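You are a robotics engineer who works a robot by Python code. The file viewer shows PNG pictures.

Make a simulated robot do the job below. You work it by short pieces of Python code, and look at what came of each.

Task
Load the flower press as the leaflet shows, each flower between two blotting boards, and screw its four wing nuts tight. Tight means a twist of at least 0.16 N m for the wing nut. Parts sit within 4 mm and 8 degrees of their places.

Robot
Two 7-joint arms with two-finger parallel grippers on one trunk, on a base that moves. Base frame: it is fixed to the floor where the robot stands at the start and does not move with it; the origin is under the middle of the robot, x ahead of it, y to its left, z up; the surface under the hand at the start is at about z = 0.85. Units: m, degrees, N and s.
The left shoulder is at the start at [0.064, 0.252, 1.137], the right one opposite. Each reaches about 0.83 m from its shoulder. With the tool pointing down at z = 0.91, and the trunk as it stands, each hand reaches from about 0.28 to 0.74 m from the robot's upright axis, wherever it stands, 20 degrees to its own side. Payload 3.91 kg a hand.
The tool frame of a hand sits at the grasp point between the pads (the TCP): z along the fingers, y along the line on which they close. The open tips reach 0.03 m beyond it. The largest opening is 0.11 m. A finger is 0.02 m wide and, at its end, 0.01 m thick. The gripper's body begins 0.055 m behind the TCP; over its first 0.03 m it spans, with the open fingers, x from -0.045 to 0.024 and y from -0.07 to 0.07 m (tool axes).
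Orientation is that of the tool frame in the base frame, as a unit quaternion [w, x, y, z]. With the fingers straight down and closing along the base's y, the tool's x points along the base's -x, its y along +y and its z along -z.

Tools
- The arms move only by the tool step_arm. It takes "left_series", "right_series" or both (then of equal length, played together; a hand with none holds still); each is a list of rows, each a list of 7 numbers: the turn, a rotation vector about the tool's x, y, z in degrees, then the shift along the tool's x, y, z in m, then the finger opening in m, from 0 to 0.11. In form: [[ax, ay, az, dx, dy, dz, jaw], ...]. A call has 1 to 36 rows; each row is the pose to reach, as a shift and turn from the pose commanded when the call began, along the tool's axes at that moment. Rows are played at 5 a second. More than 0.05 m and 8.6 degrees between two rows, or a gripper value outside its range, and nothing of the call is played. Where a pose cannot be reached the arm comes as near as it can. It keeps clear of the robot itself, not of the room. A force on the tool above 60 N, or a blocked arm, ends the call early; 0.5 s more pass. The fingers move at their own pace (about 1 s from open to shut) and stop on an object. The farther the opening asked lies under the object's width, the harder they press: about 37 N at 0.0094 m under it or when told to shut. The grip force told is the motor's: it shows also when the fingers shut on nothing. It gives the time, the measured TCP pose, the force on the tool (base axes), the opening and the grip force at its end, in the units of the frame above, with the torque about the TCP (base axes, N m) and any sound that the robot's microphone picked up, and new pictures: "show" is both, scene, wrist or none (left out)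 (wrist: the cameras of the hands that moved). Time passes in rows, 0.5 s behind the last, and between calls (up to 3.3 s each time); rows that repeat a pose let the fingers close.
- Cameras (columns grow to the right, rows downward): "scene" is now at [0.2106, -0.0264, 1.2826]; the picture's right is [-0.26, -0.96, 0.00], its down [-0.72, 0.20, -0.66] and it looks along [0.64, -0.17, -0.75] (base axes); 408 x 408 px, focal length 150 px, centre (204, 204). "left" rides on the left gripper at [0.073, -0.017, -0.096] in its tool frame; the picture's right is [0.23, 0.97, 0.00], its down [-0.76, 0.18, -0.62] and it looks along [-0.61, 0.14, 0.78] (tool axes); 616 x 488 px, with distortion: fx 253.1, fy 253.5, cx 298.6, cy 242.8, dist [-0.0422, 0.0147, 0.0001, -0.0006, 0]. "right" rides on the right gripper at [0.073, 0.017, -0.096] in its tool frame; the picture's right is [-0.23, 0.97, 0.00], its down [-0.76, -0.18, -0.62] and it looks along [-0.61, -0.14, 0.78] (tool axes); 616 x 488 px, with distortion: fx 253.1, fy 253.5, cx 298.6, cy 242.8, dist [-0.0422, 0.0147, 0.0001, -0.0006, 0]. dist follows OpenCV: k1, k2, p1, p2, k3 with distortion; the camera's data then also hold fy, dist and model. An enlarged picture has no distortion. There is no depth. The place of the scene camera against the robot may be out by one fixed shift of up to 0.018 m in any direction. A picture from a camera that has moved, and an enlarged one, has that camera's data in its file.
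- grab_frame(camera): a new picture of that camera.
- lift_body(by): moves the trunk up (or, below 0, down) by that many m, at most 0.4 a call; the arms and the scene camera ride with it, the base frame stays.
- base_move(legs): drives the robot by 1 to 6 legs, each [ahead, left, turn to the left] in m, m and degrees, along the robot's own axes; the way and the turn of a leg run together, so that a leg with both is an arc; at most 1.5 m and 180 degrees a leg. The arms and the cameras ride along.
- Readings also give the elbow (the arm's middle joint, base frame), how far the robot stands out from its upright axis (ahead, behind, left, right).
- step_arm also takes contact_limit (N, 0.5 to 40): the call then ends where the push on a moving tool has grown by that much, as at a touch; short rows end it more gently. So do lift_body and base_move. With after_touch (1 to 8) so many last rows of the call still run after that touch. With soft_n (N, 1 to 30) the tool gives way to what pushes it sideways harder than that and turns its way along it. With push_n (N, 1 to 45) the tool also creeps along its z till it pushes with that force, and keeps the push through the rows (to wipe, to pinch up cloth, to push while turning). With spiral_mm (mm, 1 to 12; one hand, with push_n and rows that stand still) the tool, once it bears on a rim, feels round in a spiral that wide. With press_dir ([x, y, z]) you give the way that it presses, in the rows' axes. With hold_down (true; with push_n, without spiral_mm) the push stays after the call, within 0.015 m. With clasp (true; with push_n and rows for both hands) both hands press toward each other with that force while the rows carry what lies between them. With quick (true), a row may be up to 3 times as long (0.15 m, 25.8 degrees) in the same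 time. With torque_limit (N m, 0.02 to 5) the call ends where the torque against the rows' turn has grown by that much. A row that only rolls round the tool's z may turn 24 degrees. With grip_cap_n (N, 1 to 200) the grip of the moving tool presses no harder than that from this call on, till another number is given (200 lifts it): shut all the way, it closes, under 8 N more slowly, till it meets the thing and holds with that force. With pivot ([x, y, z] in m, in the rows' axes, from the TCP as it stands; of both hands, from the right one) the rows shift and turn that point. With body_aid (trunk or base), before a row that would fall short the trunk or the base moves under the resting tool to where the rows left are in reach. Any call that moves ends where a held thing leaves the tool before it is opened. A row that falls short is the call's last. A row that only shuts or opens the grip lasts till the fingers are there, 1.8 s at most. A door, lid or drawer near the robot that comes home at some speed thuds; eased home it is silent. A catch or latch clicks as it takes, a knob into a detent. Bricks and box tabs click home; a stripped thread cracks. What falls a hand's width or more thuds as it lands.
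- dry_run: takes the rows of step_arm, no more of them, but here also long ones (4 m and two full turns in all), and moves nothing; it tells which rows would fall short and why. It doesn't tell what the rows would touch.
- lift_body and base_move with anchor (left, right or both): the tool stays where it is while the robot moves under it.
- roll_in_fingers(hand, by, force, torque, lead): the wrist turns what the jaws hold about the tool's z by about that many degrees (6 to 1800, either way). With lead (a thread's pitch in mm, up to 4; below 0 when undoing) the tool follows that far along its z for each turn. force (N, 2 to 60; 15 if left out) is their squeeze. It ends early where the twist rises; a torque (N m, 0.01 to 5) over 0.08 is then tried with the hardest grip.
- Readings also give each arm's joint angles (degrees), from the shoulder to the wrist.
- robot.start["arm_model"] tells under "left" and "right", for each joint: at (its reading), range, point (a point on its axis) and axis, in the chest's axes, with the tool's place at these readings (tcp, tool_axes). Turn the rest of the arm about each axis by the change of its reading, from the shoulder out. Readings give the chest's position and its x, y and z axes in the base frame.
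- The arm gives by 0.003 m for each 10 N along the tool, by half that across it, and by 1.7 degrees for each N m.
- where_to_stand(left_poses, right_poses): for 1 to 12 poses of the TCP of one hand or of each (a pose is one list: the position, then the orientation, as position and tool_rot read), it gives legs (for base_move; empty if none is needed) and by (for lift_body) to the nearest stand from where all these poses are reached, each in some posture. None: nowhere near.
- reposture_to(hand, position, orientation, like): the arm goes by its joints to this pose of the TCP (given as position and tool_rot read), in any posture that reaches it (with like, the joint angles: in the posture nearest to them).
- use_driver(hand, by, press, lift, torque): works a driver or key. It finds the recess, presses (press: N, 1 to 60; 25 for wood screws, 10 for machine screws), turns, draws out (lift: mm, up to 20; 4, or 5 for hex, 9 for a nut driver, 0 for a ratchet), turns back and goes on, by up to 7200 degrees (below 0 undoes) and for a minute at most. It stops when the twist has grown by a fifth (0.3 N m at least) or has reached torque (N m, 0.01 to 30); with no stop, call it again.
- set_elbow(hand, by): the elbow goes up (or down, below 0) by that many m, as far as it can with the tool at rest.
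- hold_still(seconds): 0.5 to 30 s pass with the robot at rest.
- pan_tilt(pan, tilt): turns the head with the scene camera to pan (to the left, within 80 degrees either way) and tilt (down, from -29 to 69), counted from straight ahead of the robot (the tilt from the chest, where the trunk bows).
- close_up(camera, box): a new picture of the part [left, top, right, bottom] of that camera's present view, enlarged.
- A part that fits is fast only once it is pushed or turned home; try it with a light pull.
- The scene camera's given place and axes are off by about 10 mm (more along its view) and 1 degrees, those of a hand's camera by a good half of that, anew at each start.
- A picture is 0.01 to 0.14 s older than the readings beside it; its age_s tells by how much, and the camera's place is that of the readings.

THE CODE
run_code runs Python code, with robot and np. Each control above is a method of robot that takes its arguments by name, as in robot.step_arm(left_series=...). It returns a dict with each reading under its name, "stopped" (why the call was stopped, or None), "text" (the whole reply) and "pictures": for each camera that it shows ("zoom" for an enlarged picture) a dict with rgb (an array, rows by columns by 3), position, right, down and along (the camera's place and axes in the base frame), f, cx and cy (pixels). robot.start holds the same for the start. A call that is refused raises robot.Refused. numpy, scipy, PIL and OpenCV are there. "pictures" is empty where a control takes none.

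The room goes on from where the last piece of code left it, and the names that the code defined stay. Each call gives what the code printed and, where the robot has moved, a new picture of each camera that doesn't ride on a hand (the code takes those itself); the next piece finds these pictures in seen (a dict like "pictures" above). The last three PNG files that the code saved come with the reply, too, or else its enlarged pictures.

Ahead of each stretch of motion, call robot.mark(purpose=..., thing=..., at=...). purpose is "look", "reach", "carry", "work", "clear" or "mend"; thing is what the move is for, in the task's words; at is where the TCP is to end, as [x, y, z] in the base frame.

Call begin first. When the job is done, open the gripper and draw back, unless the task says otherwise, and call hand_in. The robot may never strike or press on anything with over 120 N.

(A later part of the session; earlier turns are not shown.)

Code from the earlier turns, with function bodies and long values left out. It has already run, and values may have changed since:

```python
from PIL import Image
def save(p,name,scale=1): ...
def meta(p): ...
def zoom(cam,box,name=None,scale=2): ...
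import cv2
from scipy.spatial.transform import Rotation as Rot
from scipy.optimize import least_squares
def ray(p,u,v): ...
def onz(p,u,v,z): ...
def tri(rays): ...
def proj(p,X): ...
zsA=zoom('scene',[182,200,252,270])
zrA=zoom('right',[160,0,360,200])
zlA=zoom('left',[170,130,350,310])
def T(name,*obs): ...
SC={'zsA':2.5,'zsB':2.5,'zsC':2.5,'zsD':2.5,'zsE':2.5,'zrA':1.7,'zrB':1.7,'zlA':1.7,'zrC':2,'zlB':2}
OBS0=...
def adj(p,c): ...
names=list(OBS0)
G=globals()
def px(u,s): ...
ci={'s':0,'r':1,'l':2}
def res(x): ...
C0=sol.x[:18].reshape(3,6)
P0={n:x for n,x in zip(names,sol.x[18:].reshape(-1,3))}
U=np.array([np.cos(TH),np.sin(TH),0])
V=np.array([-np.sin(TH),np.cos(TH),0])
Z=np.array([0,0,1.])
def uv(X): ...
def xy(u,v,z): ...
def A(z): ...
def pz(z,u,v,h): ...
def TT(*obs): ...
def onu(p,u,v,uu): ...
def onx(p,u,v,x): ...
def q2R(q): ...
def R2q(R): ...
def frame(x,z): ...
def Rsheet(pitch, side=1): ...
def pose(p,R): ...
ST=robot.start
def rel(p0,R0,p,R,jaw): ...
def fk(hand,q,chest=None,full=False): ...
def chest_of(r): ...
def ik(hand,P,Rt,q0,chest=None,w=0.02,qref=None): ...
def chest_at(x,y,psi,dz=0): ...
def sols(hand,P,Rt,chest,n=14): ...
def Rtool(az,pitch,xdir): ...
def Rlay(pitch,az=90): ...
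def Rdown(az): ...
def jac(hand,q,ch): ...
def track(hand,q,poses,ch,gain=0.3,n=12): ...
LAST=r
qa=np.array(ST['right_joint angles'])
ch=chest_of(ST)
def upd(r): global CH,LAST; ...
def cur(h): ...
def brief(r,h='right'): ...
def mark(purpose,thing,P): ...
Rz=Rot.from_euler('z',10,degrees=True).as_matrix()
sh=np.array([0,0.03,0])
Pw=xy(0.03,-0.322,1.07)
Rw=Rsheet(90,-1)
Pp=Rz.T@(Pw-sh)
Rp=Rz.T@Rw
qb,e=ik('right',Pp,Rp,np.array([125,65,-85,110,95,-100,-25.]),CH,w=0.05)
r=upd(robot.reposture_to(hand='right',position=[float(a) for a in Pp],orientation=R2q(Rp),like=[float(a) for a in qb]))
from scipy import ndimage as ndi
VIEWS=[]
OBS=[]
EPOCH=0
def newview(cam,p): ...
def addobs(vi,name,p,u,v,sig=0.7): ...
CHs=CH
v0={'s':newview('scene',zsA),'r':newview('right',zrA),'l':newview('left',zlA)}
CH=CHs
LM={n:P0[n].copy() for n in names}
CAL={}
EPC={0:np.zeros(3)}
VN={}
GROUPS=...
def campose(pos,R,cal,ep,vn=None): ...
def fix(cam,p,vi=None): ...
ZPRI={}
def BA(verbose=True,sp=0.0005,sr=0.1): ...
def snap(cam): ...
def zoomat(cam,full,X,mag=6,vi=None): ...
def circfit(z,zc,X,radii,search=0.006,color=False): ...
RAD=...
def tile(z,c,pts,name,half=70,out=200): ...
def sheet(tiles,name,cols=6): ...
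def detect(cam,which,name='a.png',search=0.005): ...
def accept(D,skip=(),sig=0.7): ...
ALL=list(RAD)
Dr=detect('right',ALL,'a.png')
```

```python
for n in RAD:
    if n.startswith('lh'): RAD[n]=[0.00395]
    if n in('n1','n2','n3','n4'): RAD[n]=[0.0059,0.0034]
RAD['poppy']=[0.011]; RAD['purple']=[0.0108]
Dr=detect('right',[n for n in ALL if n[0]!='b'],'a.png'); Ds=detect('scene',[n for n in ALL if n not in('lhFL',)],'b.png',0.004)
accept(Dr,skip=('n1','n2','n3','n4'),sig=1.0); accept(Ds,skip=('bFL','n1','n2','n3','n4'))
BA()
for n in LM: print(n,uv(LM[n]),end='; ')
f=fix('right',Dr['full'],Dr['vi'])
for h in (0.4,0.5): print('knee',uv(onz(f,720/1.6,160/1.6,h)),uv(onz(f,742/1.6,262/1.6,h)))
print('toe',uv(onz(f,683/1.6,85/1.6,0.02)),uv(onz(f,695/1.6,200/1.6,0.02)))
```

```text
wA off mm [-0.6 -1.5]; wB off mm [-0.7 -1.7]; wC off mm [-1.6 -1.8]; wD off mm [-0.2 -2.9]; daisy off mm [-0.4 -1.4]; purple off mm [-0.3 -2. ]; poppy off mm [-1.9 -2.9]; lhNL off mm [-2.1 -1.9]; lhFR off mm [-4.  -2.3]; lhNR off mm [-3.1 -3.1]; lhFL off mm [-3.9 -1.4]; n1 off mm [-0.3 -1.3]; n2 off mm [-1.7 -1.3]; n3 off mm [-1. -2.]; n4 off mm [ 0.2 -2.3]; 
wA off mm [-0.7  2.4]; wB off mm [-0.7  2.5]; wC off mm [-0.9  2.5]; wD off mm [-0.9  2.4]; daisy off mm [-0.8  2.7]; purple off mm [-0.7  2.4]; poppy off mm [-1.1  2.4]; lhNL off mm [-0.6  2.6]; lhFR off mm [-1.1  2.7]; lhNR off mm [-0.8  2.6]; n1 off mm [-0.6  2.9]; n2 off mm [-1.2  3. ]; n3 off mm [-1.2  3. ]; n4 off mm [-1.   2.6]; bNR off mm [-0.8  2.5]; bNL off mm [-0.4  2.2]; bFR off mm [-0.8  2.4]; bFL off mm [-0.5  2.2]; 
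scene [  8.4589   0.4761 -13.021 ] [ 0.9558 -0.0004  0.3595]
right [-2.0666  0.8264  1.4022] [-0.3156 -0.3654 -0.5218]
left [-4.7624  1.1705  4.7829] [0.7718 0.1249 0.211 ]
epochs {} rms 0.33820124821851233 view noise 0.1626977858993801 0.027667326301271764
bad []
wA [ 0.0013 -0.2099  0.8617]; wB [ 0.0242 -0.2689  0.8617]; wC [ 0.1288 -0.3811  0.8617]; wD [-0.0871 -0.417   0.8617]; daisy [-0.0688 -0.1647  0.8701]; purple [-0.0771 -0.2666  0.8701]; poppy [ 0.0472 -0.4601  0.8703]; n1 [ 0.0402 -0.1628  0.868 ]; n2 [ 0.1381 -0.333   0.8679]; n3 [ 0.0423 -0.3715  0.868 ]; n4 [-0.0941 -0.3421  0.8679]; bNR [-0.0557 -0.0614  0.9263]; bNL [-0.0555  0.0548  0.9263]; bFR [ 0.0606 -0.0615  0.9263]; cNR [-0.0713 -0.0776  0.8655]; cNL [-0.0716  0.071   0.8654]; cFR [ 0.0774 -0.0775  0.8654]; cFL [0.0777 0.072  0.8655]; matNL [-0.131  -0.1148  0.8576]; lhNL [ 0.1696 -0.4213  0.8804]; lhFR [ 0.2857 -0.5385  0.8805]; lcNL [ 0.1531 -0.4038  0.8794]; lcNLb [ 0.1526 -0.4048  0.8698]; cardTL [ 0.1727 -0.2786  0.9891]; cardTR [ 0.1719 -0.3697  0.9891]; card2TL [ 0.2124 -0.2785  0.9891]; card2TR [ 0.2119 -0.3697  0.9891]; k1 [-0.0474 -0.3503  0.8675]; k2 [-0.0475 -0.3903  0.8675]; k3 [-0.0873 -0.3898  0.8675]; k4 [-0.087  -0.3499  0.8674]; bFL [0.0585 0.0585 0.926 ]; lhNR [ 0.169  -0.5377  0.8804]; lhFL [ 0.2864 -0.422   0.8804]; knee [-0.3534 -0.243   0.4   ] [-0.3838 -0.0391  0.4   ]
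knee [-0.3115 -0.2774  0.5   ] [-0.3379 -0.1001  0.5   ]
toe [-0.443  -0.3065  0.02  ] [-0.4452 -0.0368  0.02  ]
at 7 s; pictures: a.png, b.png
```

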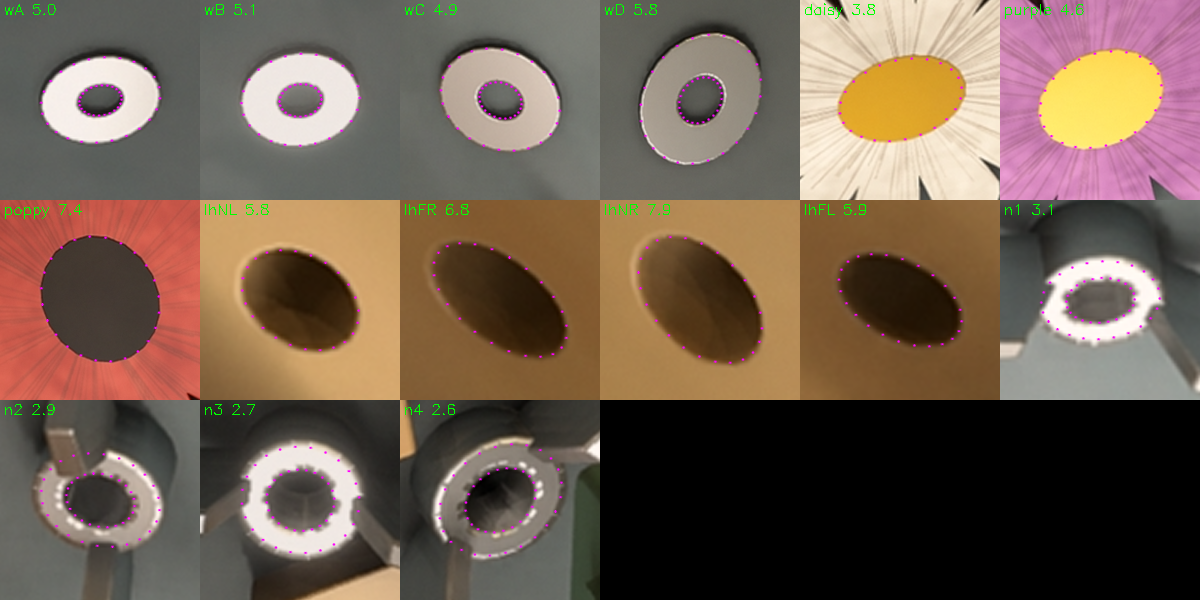

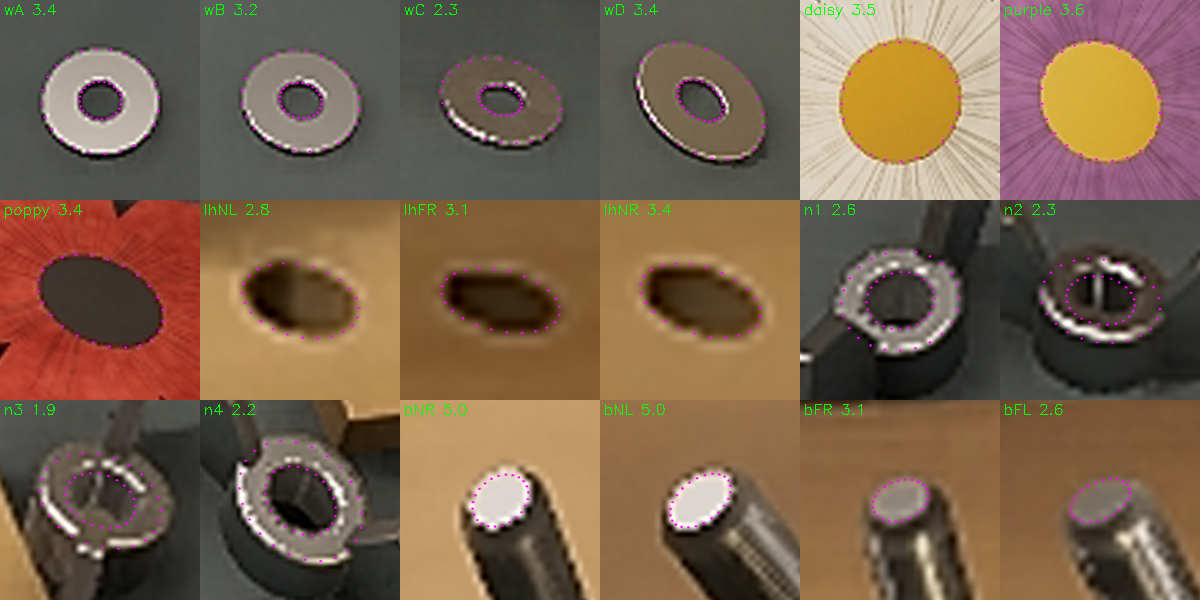

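```python
for n in ('n1','n2','n3','n4'):
    for D in (Dr,Ds): z,c,q=D['det'][n]; addobs(D['vi'],n,z,c[0],c[1],1.5)
z,c,q=Ds['det']['bFL']; addobs(Ds['vi'],'bFL',z,c[0],c[1],0.8); addobs(v0['l'],'bFL',zlA,px(612,1.7),px(672,1.7),0.8)
mark('reach','brown card',Pw)
r=upd(robot.base_move(legs=[[0,0.03,10]])); brief(r); brief(r,'left'); print(r['robot x, y, heading'],r['chest position'])
EPOCH=1; EPC[1]=np.zeros(3)
Dr=detect('right',[n for n in ALL if n[0]!='b'],'a.png',0.008); Ds=detect('scene',ALL,'b.png',0.007); Dl=detect('left',ALL,'c.png',0.007)
```

```text
t 8.0 stop None right uvz [ 0.0283 -0.3204  1.0713] F [0.0, -0.7, 0.0] M [-0.03, 0.02, 0.04] gap 0.11 0.1 q [124.1, 69.6, -76.3, 114.0, 101.1, -107.6, -22.5] elb [-0.1111 -0.5796  1.1628]
t 8.0 stop None left uvz [-0.206   0.0808  1.1303] F [-0.2, -0.9, 0.3] M [0.0, -0.01, 0.03] gap 0.1098 0.1 q [121.7, 25.0, -59.7, 119.2, -68.7, 115.3, -79.7] elb [-0.2834  0.345   1.179 ]
[-0.0054, 0.0309, 10.3] [0.0429, 0.0388, 1.1459]
wA off mm [-0.6  1.6]; wB off mm [-0.5  1.7]; wC off mm [-0.3  2. ]; daisy off mm [-0.7  1.6]; purple off mm [-0.9  1.5]; lhNL off mm [0.1 2.2]; lhFL off mm [0.6 2.1]; n1 off mm [0.  1.7]; n2 off mm [-0.4  2.3]; n3 off mm [-0.5  2.3]; n4 off mm [-0.9  1.7]; 
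wA off mm [ 0.  -0.9]; wB off mm [-0.1 -0.8]; wC off mm [-0.5 -0.9]; wD off mm [-0.9 -1.4]; daisy off mm [ 0.1 -0.8]; purple off mm [-0.2 -1.1]; poppy off mm [-0.8 -1. ]; lhNL off mm [-0.4 -0.6]; lhFR off mm [-0.7 -0.3]; lhNR off mm [-1.  -0.7]; lhFL off mm [ 7.2 -0.4]; n1 off mm [ 0.3 -0.4]; n2 off mm [-0.8 -0.4]; n3 off mm [-1.  -0.3]; n4 off mm [-0.9 -1.1]; bNR off mm [ 0.3 -0.9]; bNL off mm [ 0.7 -0.9]; bFR off mm [ 0.3 -0.7]; bFL off mm [7.  1.1]; 
wA off mm [1.8 0.2]; daisy off mm [2.4 0.4]; n1 off mm [ 1.6 -0.2]; bNR off mm [2.1 0.2]; bNL off mm [2.3 0.2]; bFR off mm [-7.2 -7.2]; bFL off mm [-2.5  0.9];
at 8 s; pictures: scene, a.png, b.png, c.png
```

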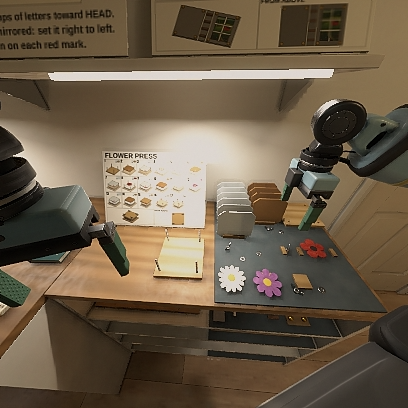

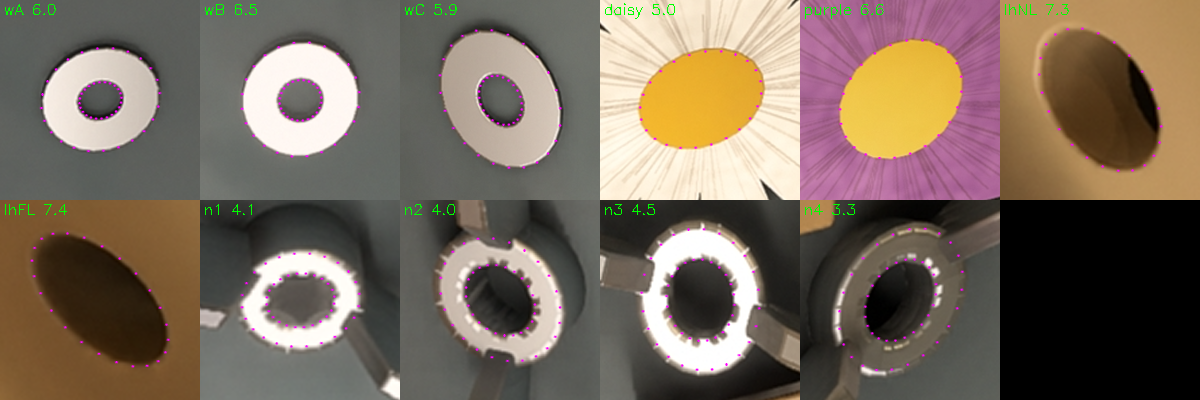

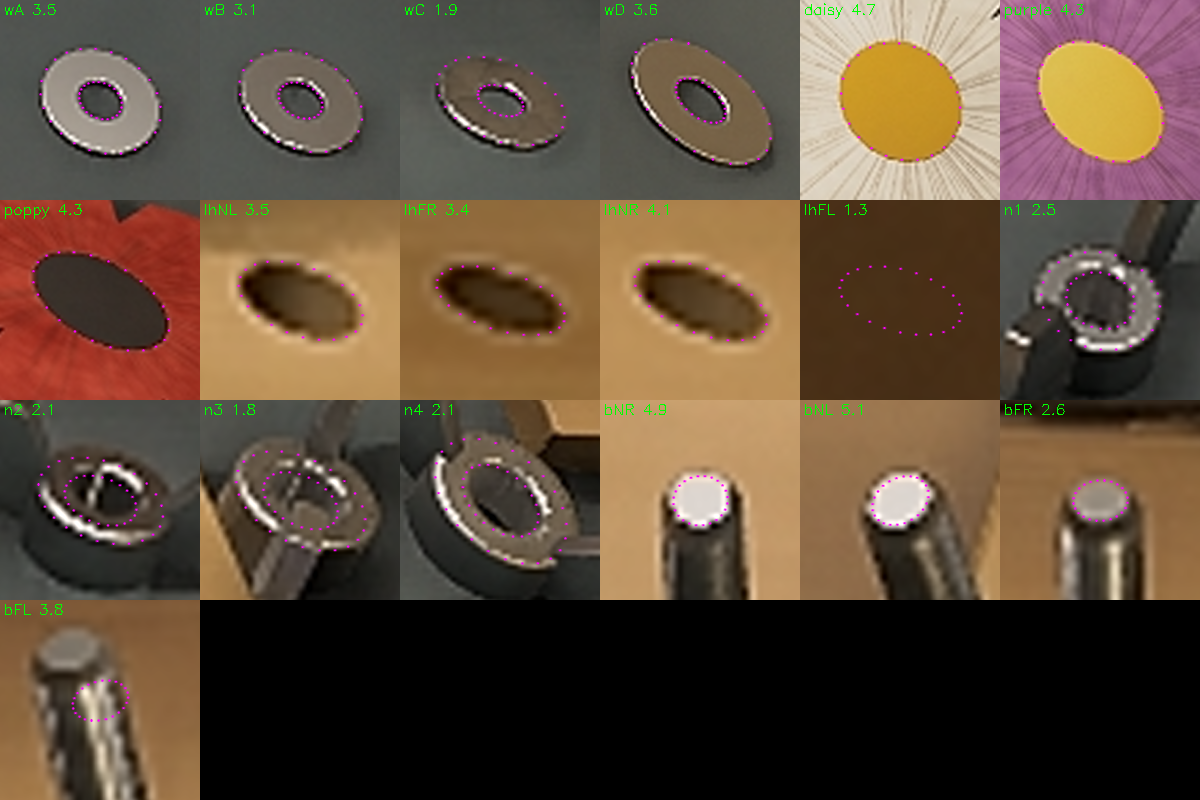

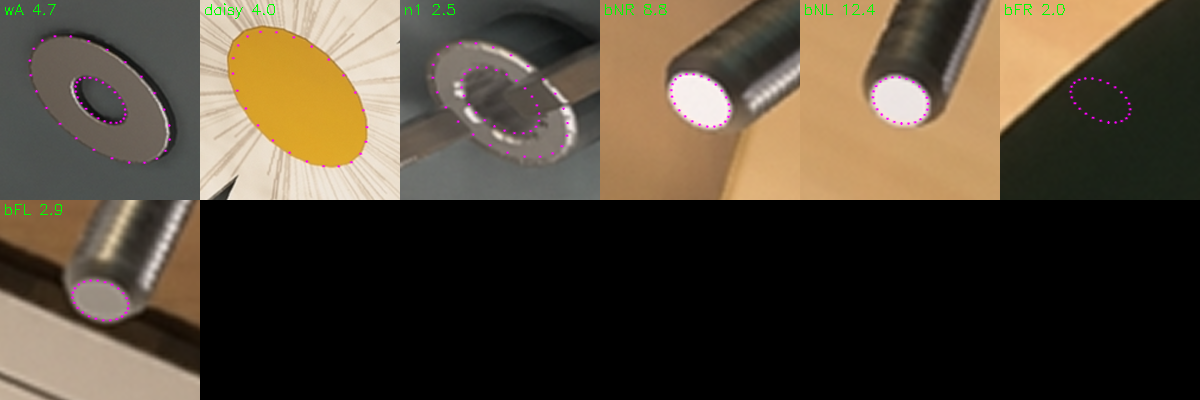

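```python
accept(Dr,sig=1.5); accept(Ds,skip=('lhFL','bFL','n2','n3')); accept(Dl,skip=('bFR','n1'),sig=1.2)
BA()
for n in LM: print(n,uv(LM[n]),end='; ')
z=zoom('scene',[100,146,168,214],'a.png',2.6)
z=zoom('scene',[140,146,208,214],'b.png',2.6)
z=zoom('scene',[102,175,170,243],'c.png',2.6)
```

```text
scene [  8.0228  -0.8634 -13.3167] [0.8974 0.0201 0.3651]
right [-2.009   1.4113  1.1814] [-0.2734 -0.3701 -0.4935]
left [-5.9933  2.3211  4.6067] [0.8022 0.1248 0.2214]
epochs {1: (array([-0.585 , -0.3144]), np.float64(-0.079))} rms 0.3419252653194328 view noise 0.2505157689787139 0.03277443363570328
bad []
wA [ 0.0014 -0.2101  0.863 ]; wB [ 0.0242 -0.269   0.863 ]; wC [ 0.1285 -0.381   0.863 ]; wD [-0.0869 -0.4168  0.863 ]; daisy [-0.0686 -0.1647  0.8711]; purple [-0.0768 -0.2667  0.8713]; poppy [ 0.0471 -0.4599  0.8716]; n1 [ 0.0399 -0.1631  0.8692]; n2 [ 0.1379 -0.3328  0.8692]; n3 [ 0.0421 -0.3712  0.8692]; n4 [-0.094  -0.3419  0.8692]; bNR [-0.0553 -0.0616  0.9274]; bNL [-0.055   0.0545  0.9273]; bFR [ 0.0609 -0.0618  0.9274]; cNR [-0.071  -0.0779  0.8667]; cNL [-0.0712  0.0705  0.8667]; cFR [ 0.0774 -0.0779  0.8666]; cFL [0.0778 0.0714 0.8667]; matNL [-0.1308 -0.115   0.8592]; lhNL [ 0.1691 -0.4212  0.8817]; lhFR [ 0.2848 -0.5381  0.8817]; lcNL [ 0.1528 -0.4037  0.8806]; lcNLb [ 0.1522 -0.4047  0.8711]; cardTL [ 0.1726 -0.2787  0.99  ]; cardTR [ 0.1717 -0.3697  0.99  ]; card2TL [ 0.2123 -0.2786  0.99  ]; card2TR [ 0.2117 -0.3698  0.99  ]; k1 [-0.0473 -0.3502  0.8687]; k2 [-0.0474 -0.3902  0.8687]; k3 [-0.0872 -0.3896  0.8687]; k4 [-0.0869 -0.3498  0.8687]; bFL [0.0617 0.0546 0.9274]; lhNR [ 0.1685 -0.5374  0.8817]; lhFL [ 0.2855 -0.422   0.8817];
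at 8 s; pictures: a.png, b.png, c.png
```

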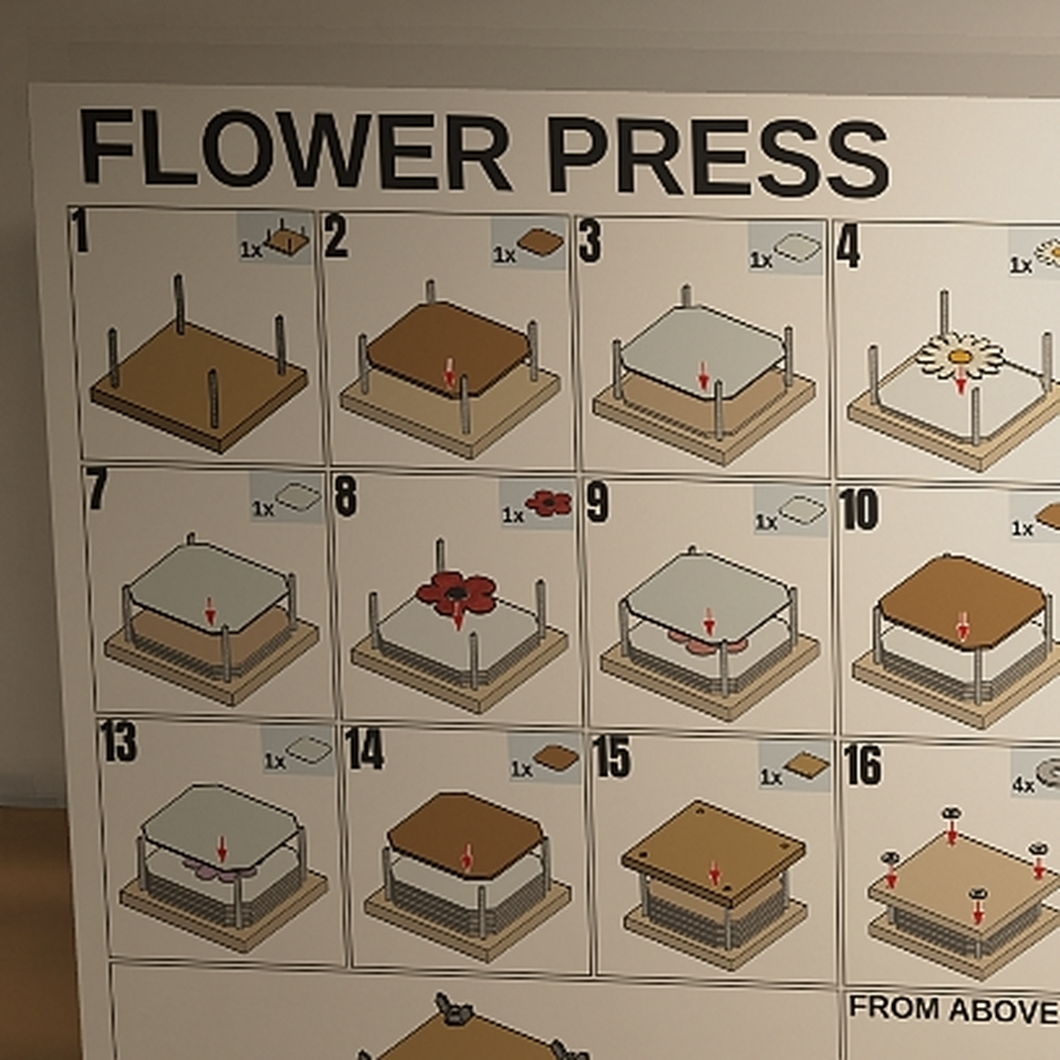

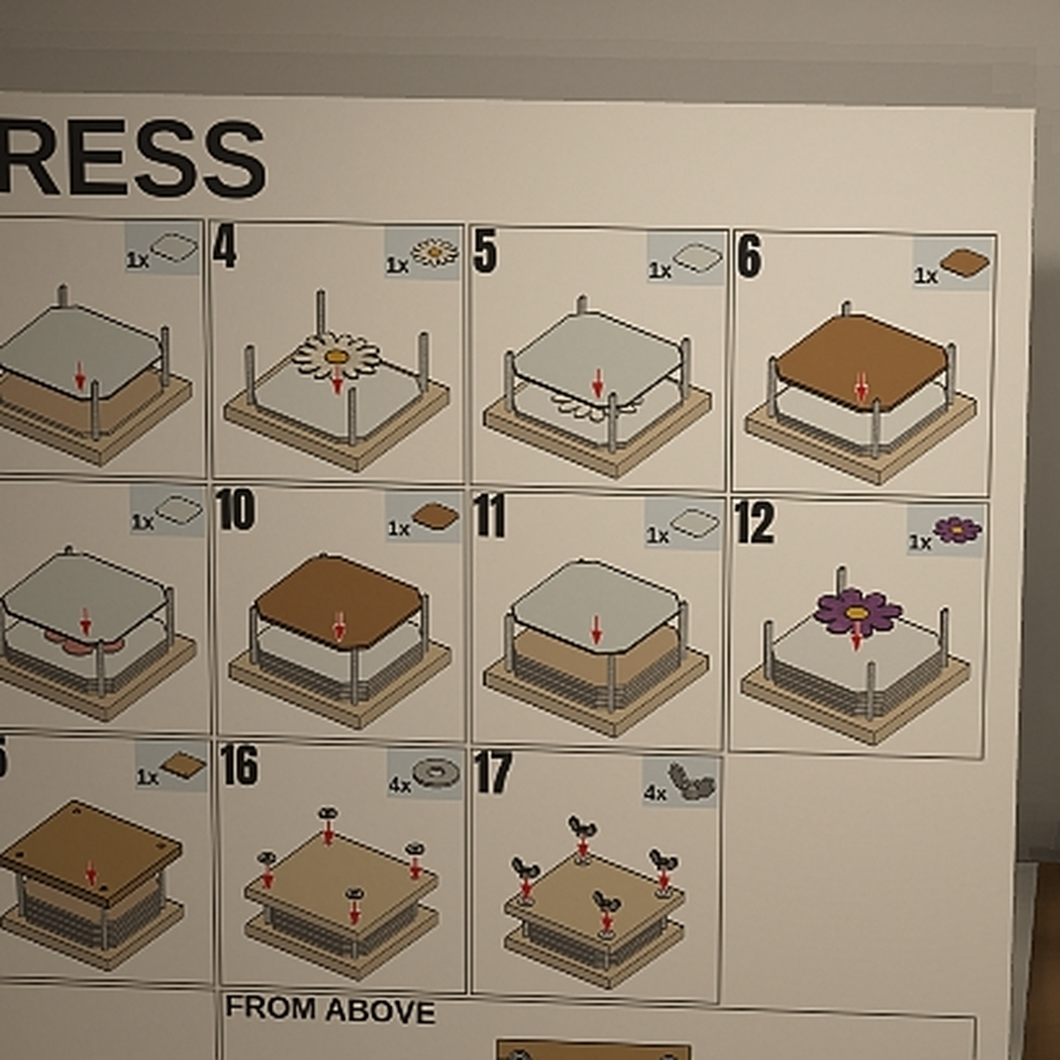

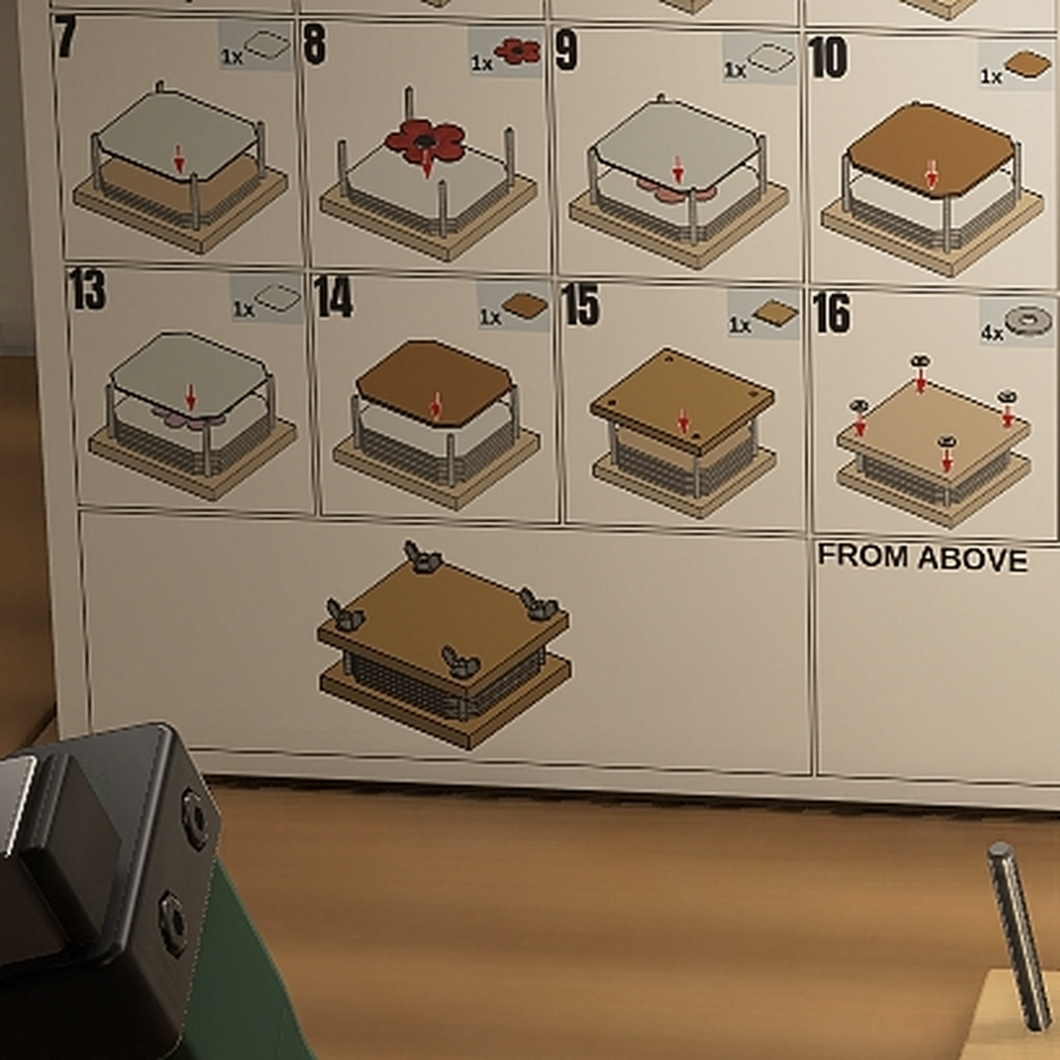

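```python
zsK=zoom('scene',[212,175,288,251],'a.png',2.6); SC['zsK']=2.6
save(Dr['full'],'b.png',1.6)
fr=fix('right',Dr['full'],Dr['vi'])
print(proj(fr,np.array([xy(0.172,-0.324,0.86),xy(0.089,-0.187,0.86),xy(0.172,-0.37,0.99)])))
zrE=zoom('right',[40,60,240,220],'c.png',1.8); SC['zrE']=1.8
```

```text
[[186.8611 149.0919]
 [282.2224 226.9472]
 [ 89.8216 147.6018]]
at 8 s; pictures: a.png, b.png, c.png
```

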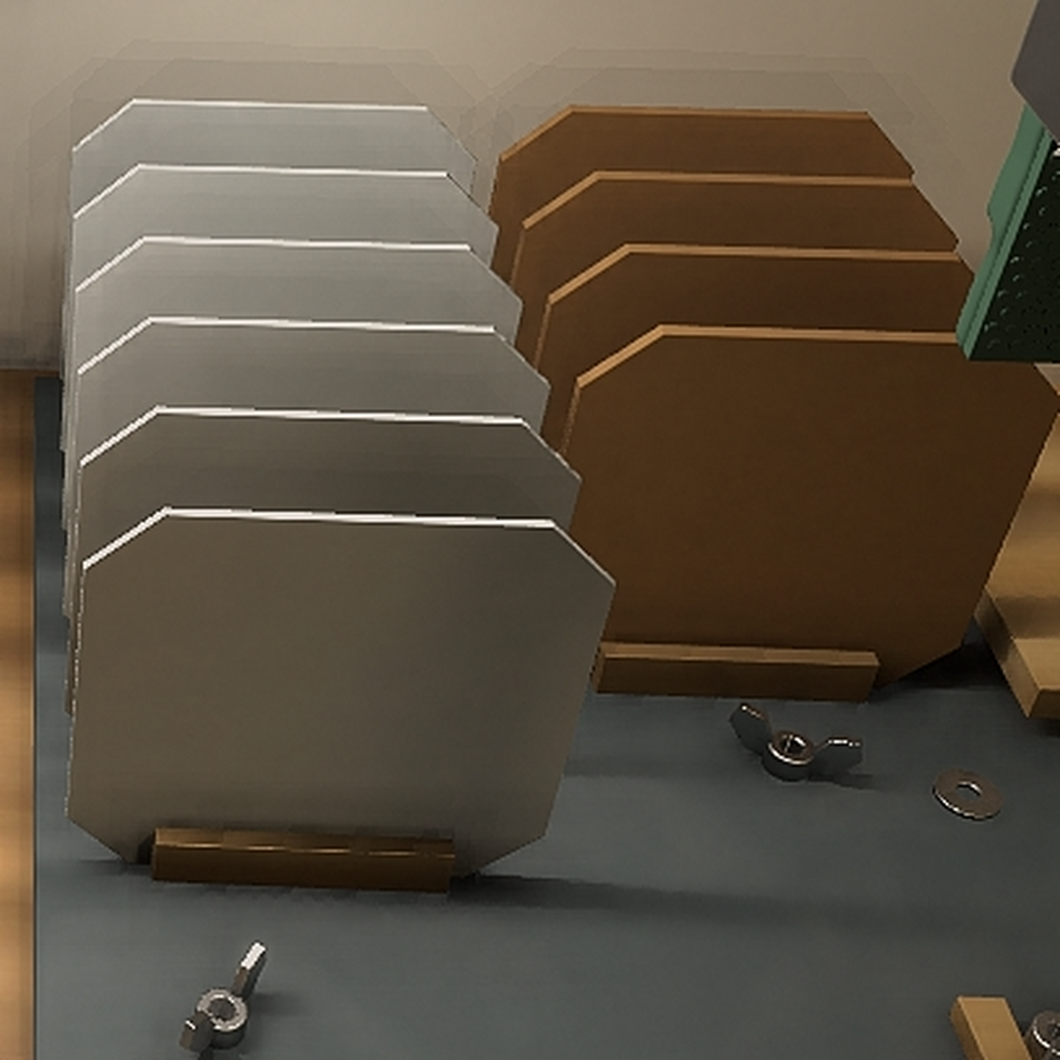

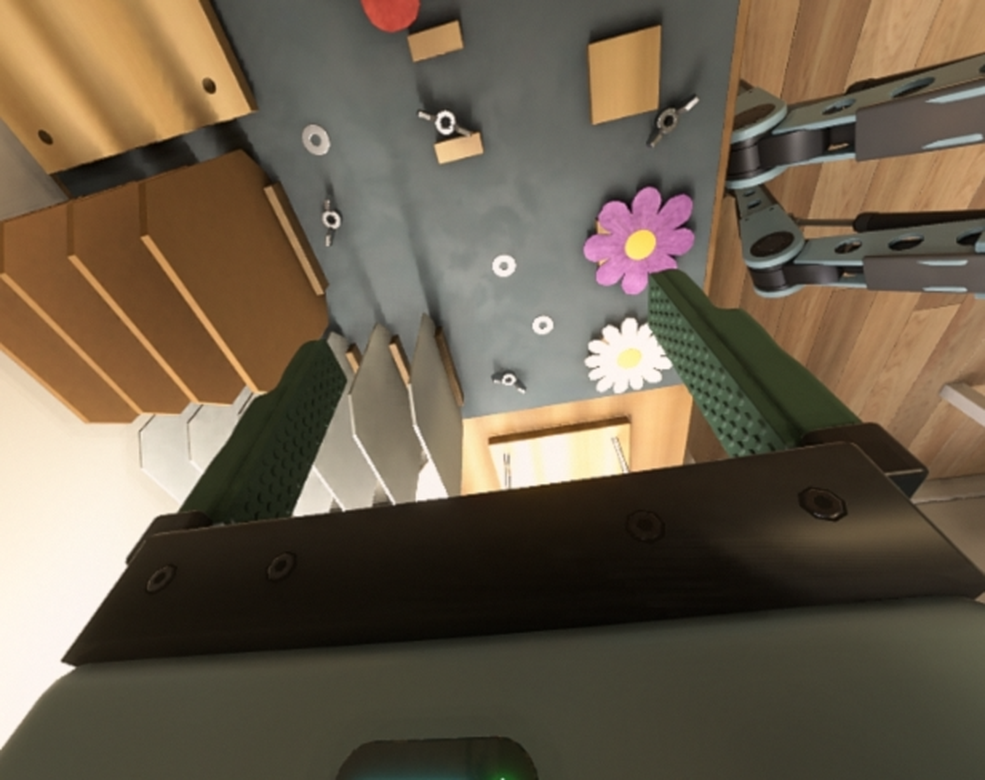

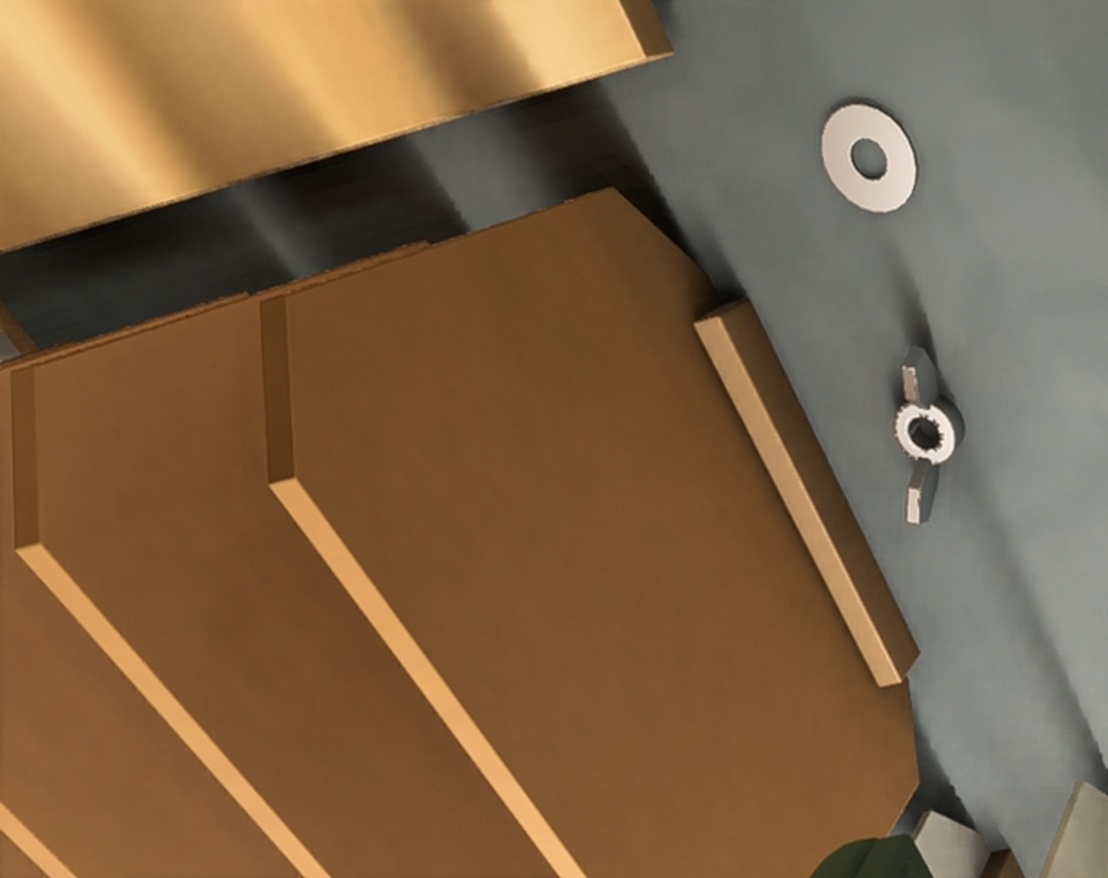

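```python
def F_(z,vi):
    return fix(VIEWS[vi]['cam'],G[z],vi)
def rr_(z,vi,u,v): s=SC[z]; return ray(F_(z,vi),px(u,s),px(v,s))
def pu(z,vi,u,v,uu): s=SC[z]; return uv(onu(F_(z,vi),px(u,s),px(v,s),uu))
def ph(z,vi,u,v,h): s=SC[z]; return uv(onz(F_(z,vi),px(u,s),px(v,s),h))
def t2(*o): X,e=tri([rr_(*a) for a in o]); return uv(X),np.round(e,4)
vs,vr=Ds['vi'],Dr['vi']
print('card top edge',ph('zrE',vr,271,485,0.99),ph('zrE',vr,294,478,0.99),ph('zrE',vr,585,877,0.99),ph('zrE',vr,561,877,0.99))
for p in [(294,478),(286,296),(612,188),(918,783)]: print('card',pu('zrE',vr,*p,0.1707))
for p in [(662,334),(579,387),(962,647)]: print('card s',pu('zsK',vs,*p,0.1707))
print('lower right corner',t2(('zrE',vr,612,188),('zsK',vs,962,647)))
print('rail top',t2(('zrE',vr,716,315),('zsK',vs,878,663)),t2(('zrE',vr,901,684),('zsK',vs,599,657)),'foot',t2(('zrE',vr,748,299),('zsK',vs,869,701)),t2(('zrE',vr,920,654),('zsK',vs,596,692)),'back',ph('zrE',vr,695,321,0.8755))
for p in [(168,515),(554,527),(616,583),(545,836),(466,877),(128,864),(68,818),(84,571)]: print('blotter',pu('zsK',vs,*p,0.0905))
for l,r_ in [((167,511),(554,523)),((158,410),(523,422)),((151,321),(494,329)),((145,239),(469,246)),((139,167),(447,175)),((133,102),(426,108))]: print(ph('zsK',vs,*l,0.99),ph('zsK',vs,*r_,0.99))
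for l,r_ in [((661,330),(950,338)),((627,249),(958,257)),((596,176),(911,181)),((571,109),(867,116))]: print(ph('zsK',vs,*l,0.99),ph('zsK',vs,*r_,0.99))
print('table back',ph('zsK',vs,15,371,0.857),'mat back',ph('zsK',vs,47,378,0.861))
print('switch',t2(('zsJ',Dr['vi']-2,620,822),('zsF',v0['s'],572,657)) if False else '')
```

```text
card top edge [ 0.1736 -0.3698  0.99  ] [ 0.17   -0.3699  0.99  ] [ 0.1704 -0.3066  0.99  ] [ 0.1741 -0.3074  0.99  ]
card [ 0.1707 -0.3698  0.9892]
card [ 0.1707 -0.3881  0.9707]
card [ 0.1707 -0.3882  0.8802]
card [ 0.1707 -0.261   0.8822]
card s [ 0.1707 -0.2782  0.9898]
card s [ 0.1707 -0.2599  0.9716]
card s [ 0.1707 -0.3891  0.8801]
lower right corner (array([ 0.1699, -0.3883,  0.8812]), array([0.0003, 0.0003]))
rail top (array([ 0.1653, -0.3641,  0.8773]), array([0.0004, 0.0004])) (array([ 0.1662, -0.2833,  0.8757]), array([0., 0.])) foot (array([ 0.1638, -0.3643,  0.8638]), array([0.0002, 0.0002])) (array([ 0.1649, -0.2847,  0.8627]), array([0.0001, 0.0001])) back [ 0.1706 -0.364   0.8755]
blotter [ 0.0905 -0.1431  0.9896]
blotter [ 0.0905 -0.2339  0.9893]
blotter [ 0.0905 -0.2518  0.9722]
blotter [ 0.0905 -0.2514  0.8816]
blotter [ 0.0905 -0.2334  0.864 ]
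blotter [ 0.0905 -0.1416  0.8644]
blotter [ 0.0905 -0.1244  0.8821]
blotter [ 0.0905 -0.1241  0.971 ]
[ 0.0915 -0.1428  0.99  ] [ 0.0911 -0.2338  0.99  ]
[ 0.1312 -0.1428  0.99  ] [ 0.1302 -0.234   0.99  ]
[ 0.1706 -0.143   0.99  ] [ 0.1708 -0.234   0.99  ]
[ 0.2113 -0.1433  0.99  ] [ 0.2115 -0.2343  0.99  ]
[ 0.2511 -0.1434  0.99  ] [ 0.2503 -0.2344  0.99  ]
[ 0.2909 -0.1433  0.99  ] [ 0.2908 -0.2344  0.99  ]
[ 0.1723 -0.2783  0.99  ] [ 0.1718 -0.3535  0.99  ]
[ 0.2119 -0.2784  0.99  ] [ 0.2117 -0.3695  0.99  ]
[ 0.2516 -0.2783  0.99  ] [ 0.2526 -0.3702  0.99  ]
[ 0.2921 -0.2794  0.99  ] [ 0.2914 -0.3698  0.99  ]
table back [ 0.328  -0.1104  0.857 ] mat back [ 0.3187 -0.1219  0.861 ]
switch
at 8 s; pictures: none, as the robot has not moved
```

```python
from scipy.spatial.transform import Slerp
def Re_(): e=EPC[EPOCH]; return Rot.from_rotvec([0,0,e[2]]).as_matrix(),np.array([e[0],e[1],0])
def cur(h):
    Re,t=Re_(); return Re@np.array(LAST[h+'_position'],float)+t,Re@q2R(LAST[h+'_tool_rot'])
JAW={'left':0.11,'right':0.11}
def plan(h,wps,smooth=1,hold=0,wmax=8.0,start=None):
    """wps: (P,R,jaw,speed m/s); returns world poses at 5 Hz"""
    P0_,R0_=cur(h) if start is None else start; Ps=[P0_];Rs=[R0_];Js=[JAW[h]];ts=[0]
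    for w in wps:
        P,R,j,s=w[:4]; R=Rs[-1] if R is None else R; j=Js[-1] if j is None else j; P=Ps[-1] if P is None else np.array(P,float)
        n=max(np.linalg.norm(P-Ps[-1])/(s*0.2),np.degrees(Rot.from_matrix(R@Rs[-1].T).magnitude())/wmax,abs(j-Js[-1])/0.022,w[4] if len(w)>4 else 0.3)
        Ps.append(P);Rs.append(R);Js.append(j);ts.append(ts[-1]+n)
    N=int(np.ceil(ts[-1]-1e-6)); t=np.linspace(0,ts[-1],N+1)
    P=np.stack([np.interp(t,ts,np.array(Ps)[:,k]) for k in range(3)],1); J=np.interp(t,ts,Js)
    Q=Slerp(ts,Rot.from_matrix(np.array(Rs)))(np.clip(t,0,ts[-1])).as_quat()
    for i in range(1,len(Q)):
        if Q[i]@Q[i-1]<0: Q[i]*=-1
    M=np.hstack([P,Q])
    for k in range(smooth):
        Mp=np.vstack([M[:1],M[:1],M,M[-1:],M[-1:]]); M=0.25*Mp[:-2]+0.5*Mp[1:-1]+0.25*Mp[2:]; J=np.r_[J[0],J,J[-1]]
    out=[(m[:3],Rot.from_quat(m[3:]).as_matrix(),float(j)) for m,j in zip(M[1:],J[1:])]
    return out+[out[-1]]*hold
def rows(h,path):
    P0_,R0_=cur(h); return [rel(P0_,R0_,P,R,min(max(j,0),0.11)) for P,R,j in path]
def dry(h,path):
    rw=rows(h,path); k=max(1,int(np.ceil(len(rw)/36))); rw=rw[::-1][::k][::-1]
    return robot.dry_run(**{h+'_series':rw})['text']
def play(h,path,quiet=False,**kw):
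    while path:
        part,path=path[:36],path[36:]
        r=upd(robot.step_arm(**{h+'_series':rows(h,part)},**kw)); JAW[h]=part[-1][2]
        if not quiet or r['stopped']:
            brief(r,h); P,R=cur(h); print('   err mm',np.round(np.array([(P-part[-1][0])@a for a in (U,V,Z)])*1000,1),'deg',np.round([np.degrees(Rot.from_matrix(R@part[-1][1].T).as_rotvec())@a for a in (U,V,Z)],2))
        if r['stopped']: break
    return r
def go(h,wps,smooth=1,hold=0,check=True,**kw):
    path=plan(h,wps,smooth,hold)
    if check:
        t=dry(h,path)
        if 'every row is in reach' not in t: print('DRY:',t); raise RuntimeError('not in reach')
    return play(h,path,**kw)
RP=Rsheet(90,-1)
CARD_V=-0.3242; BLOT_V=-0.1885
Pg=xy(0.1719,CARD_V,1.004)
mark('reach','brown card',Pg)
r=go('right',[(xy(0.15,CARD_V,1.055),RP,0.03,0.15),(xy(0.1719,CARD_V,1.03),RP,0.024,0.08)])
Dr=detect('right',['wA','wB','wC','n1','n2','n3','daisy','purple','lhNL','lhFL'],'a.png',0.004); save(Dr['full'],'b.png',1.6)
```

```text
t 10.1 stop None right uvz [ 0.1717 -0.3228  1.0285] F [-0.6, -0.1, 0.2] M [-0.01, 0.02, 0.01] gap 0.0242 0.0 q [119.5, 55.8, -79.9, 79.5, 89.5, -102.4, -45.3] elb [-0.0625 -0.514   1.1528]
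    ["right joints allow a turn about the tool's z of: [210.0, -120.0]"]
   err mm [-0.9  0.1 -1.5] deg [0.16 0.02 0.11]
wA off mm [-1.3 -1. ]; wB off mm [-0.9 -0.9]; wC off mm [ 0.4 -0.8]; n1 off mm [-0.9 -1.4]; n2 off mm [-0.2 -0.9]; n3 off mm [-0.5 -0.4]; daisy off mm [-1.8 -0.9]; purple off mm [-2.  -0.5]; lhNL off mm [ 0.2 -0.9]; lhFL off mm [ 1.  -1.1];
at 10 s; pictures: scene, a.png, b.png
```

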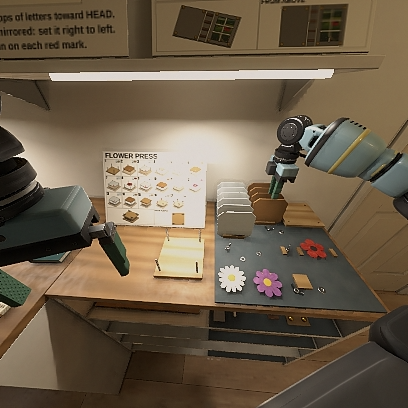

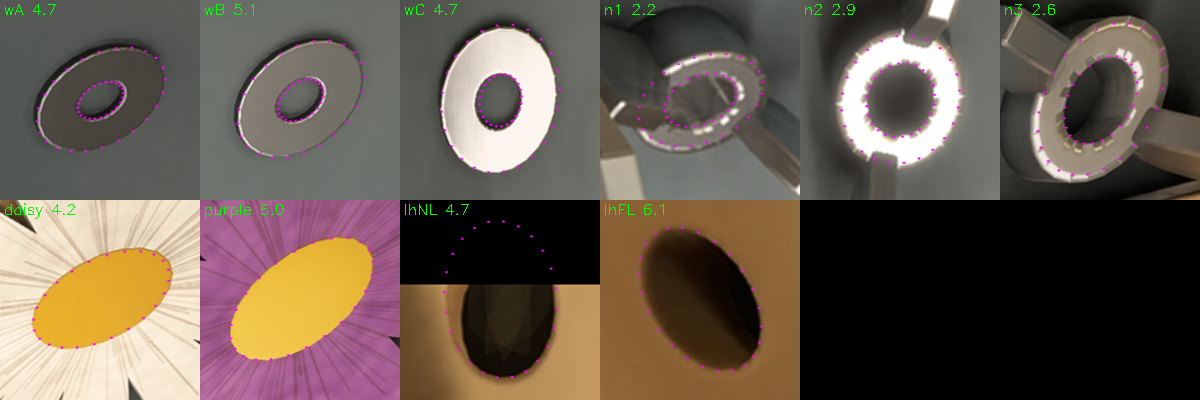

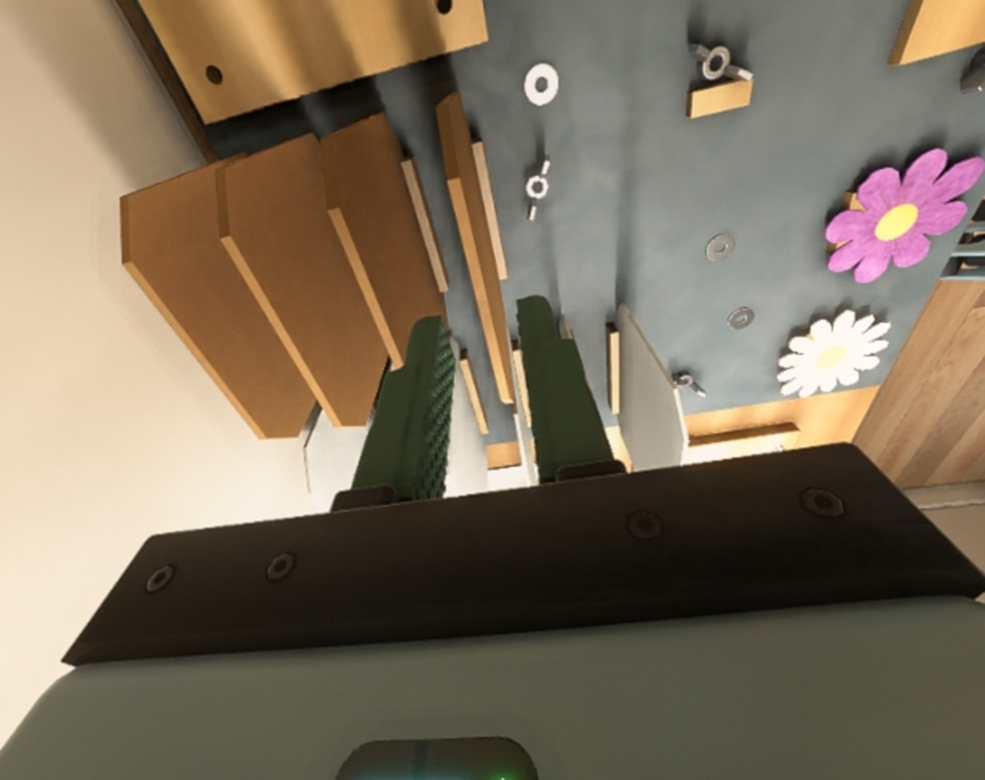

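```python
accept(Dr,skip=('lhNL','n1'),sig=1.3); vr=Dr['vi']
zrF=zoom('right',[60,40,320,280],'a.png',1.8); SC['zrF']=1.8
zsL=zoom('scene',[262,68,330,136],'b.png',2.5); SC['zsL']=2.5
```

```text
at 10 s; pictures: a.png, b.png
```

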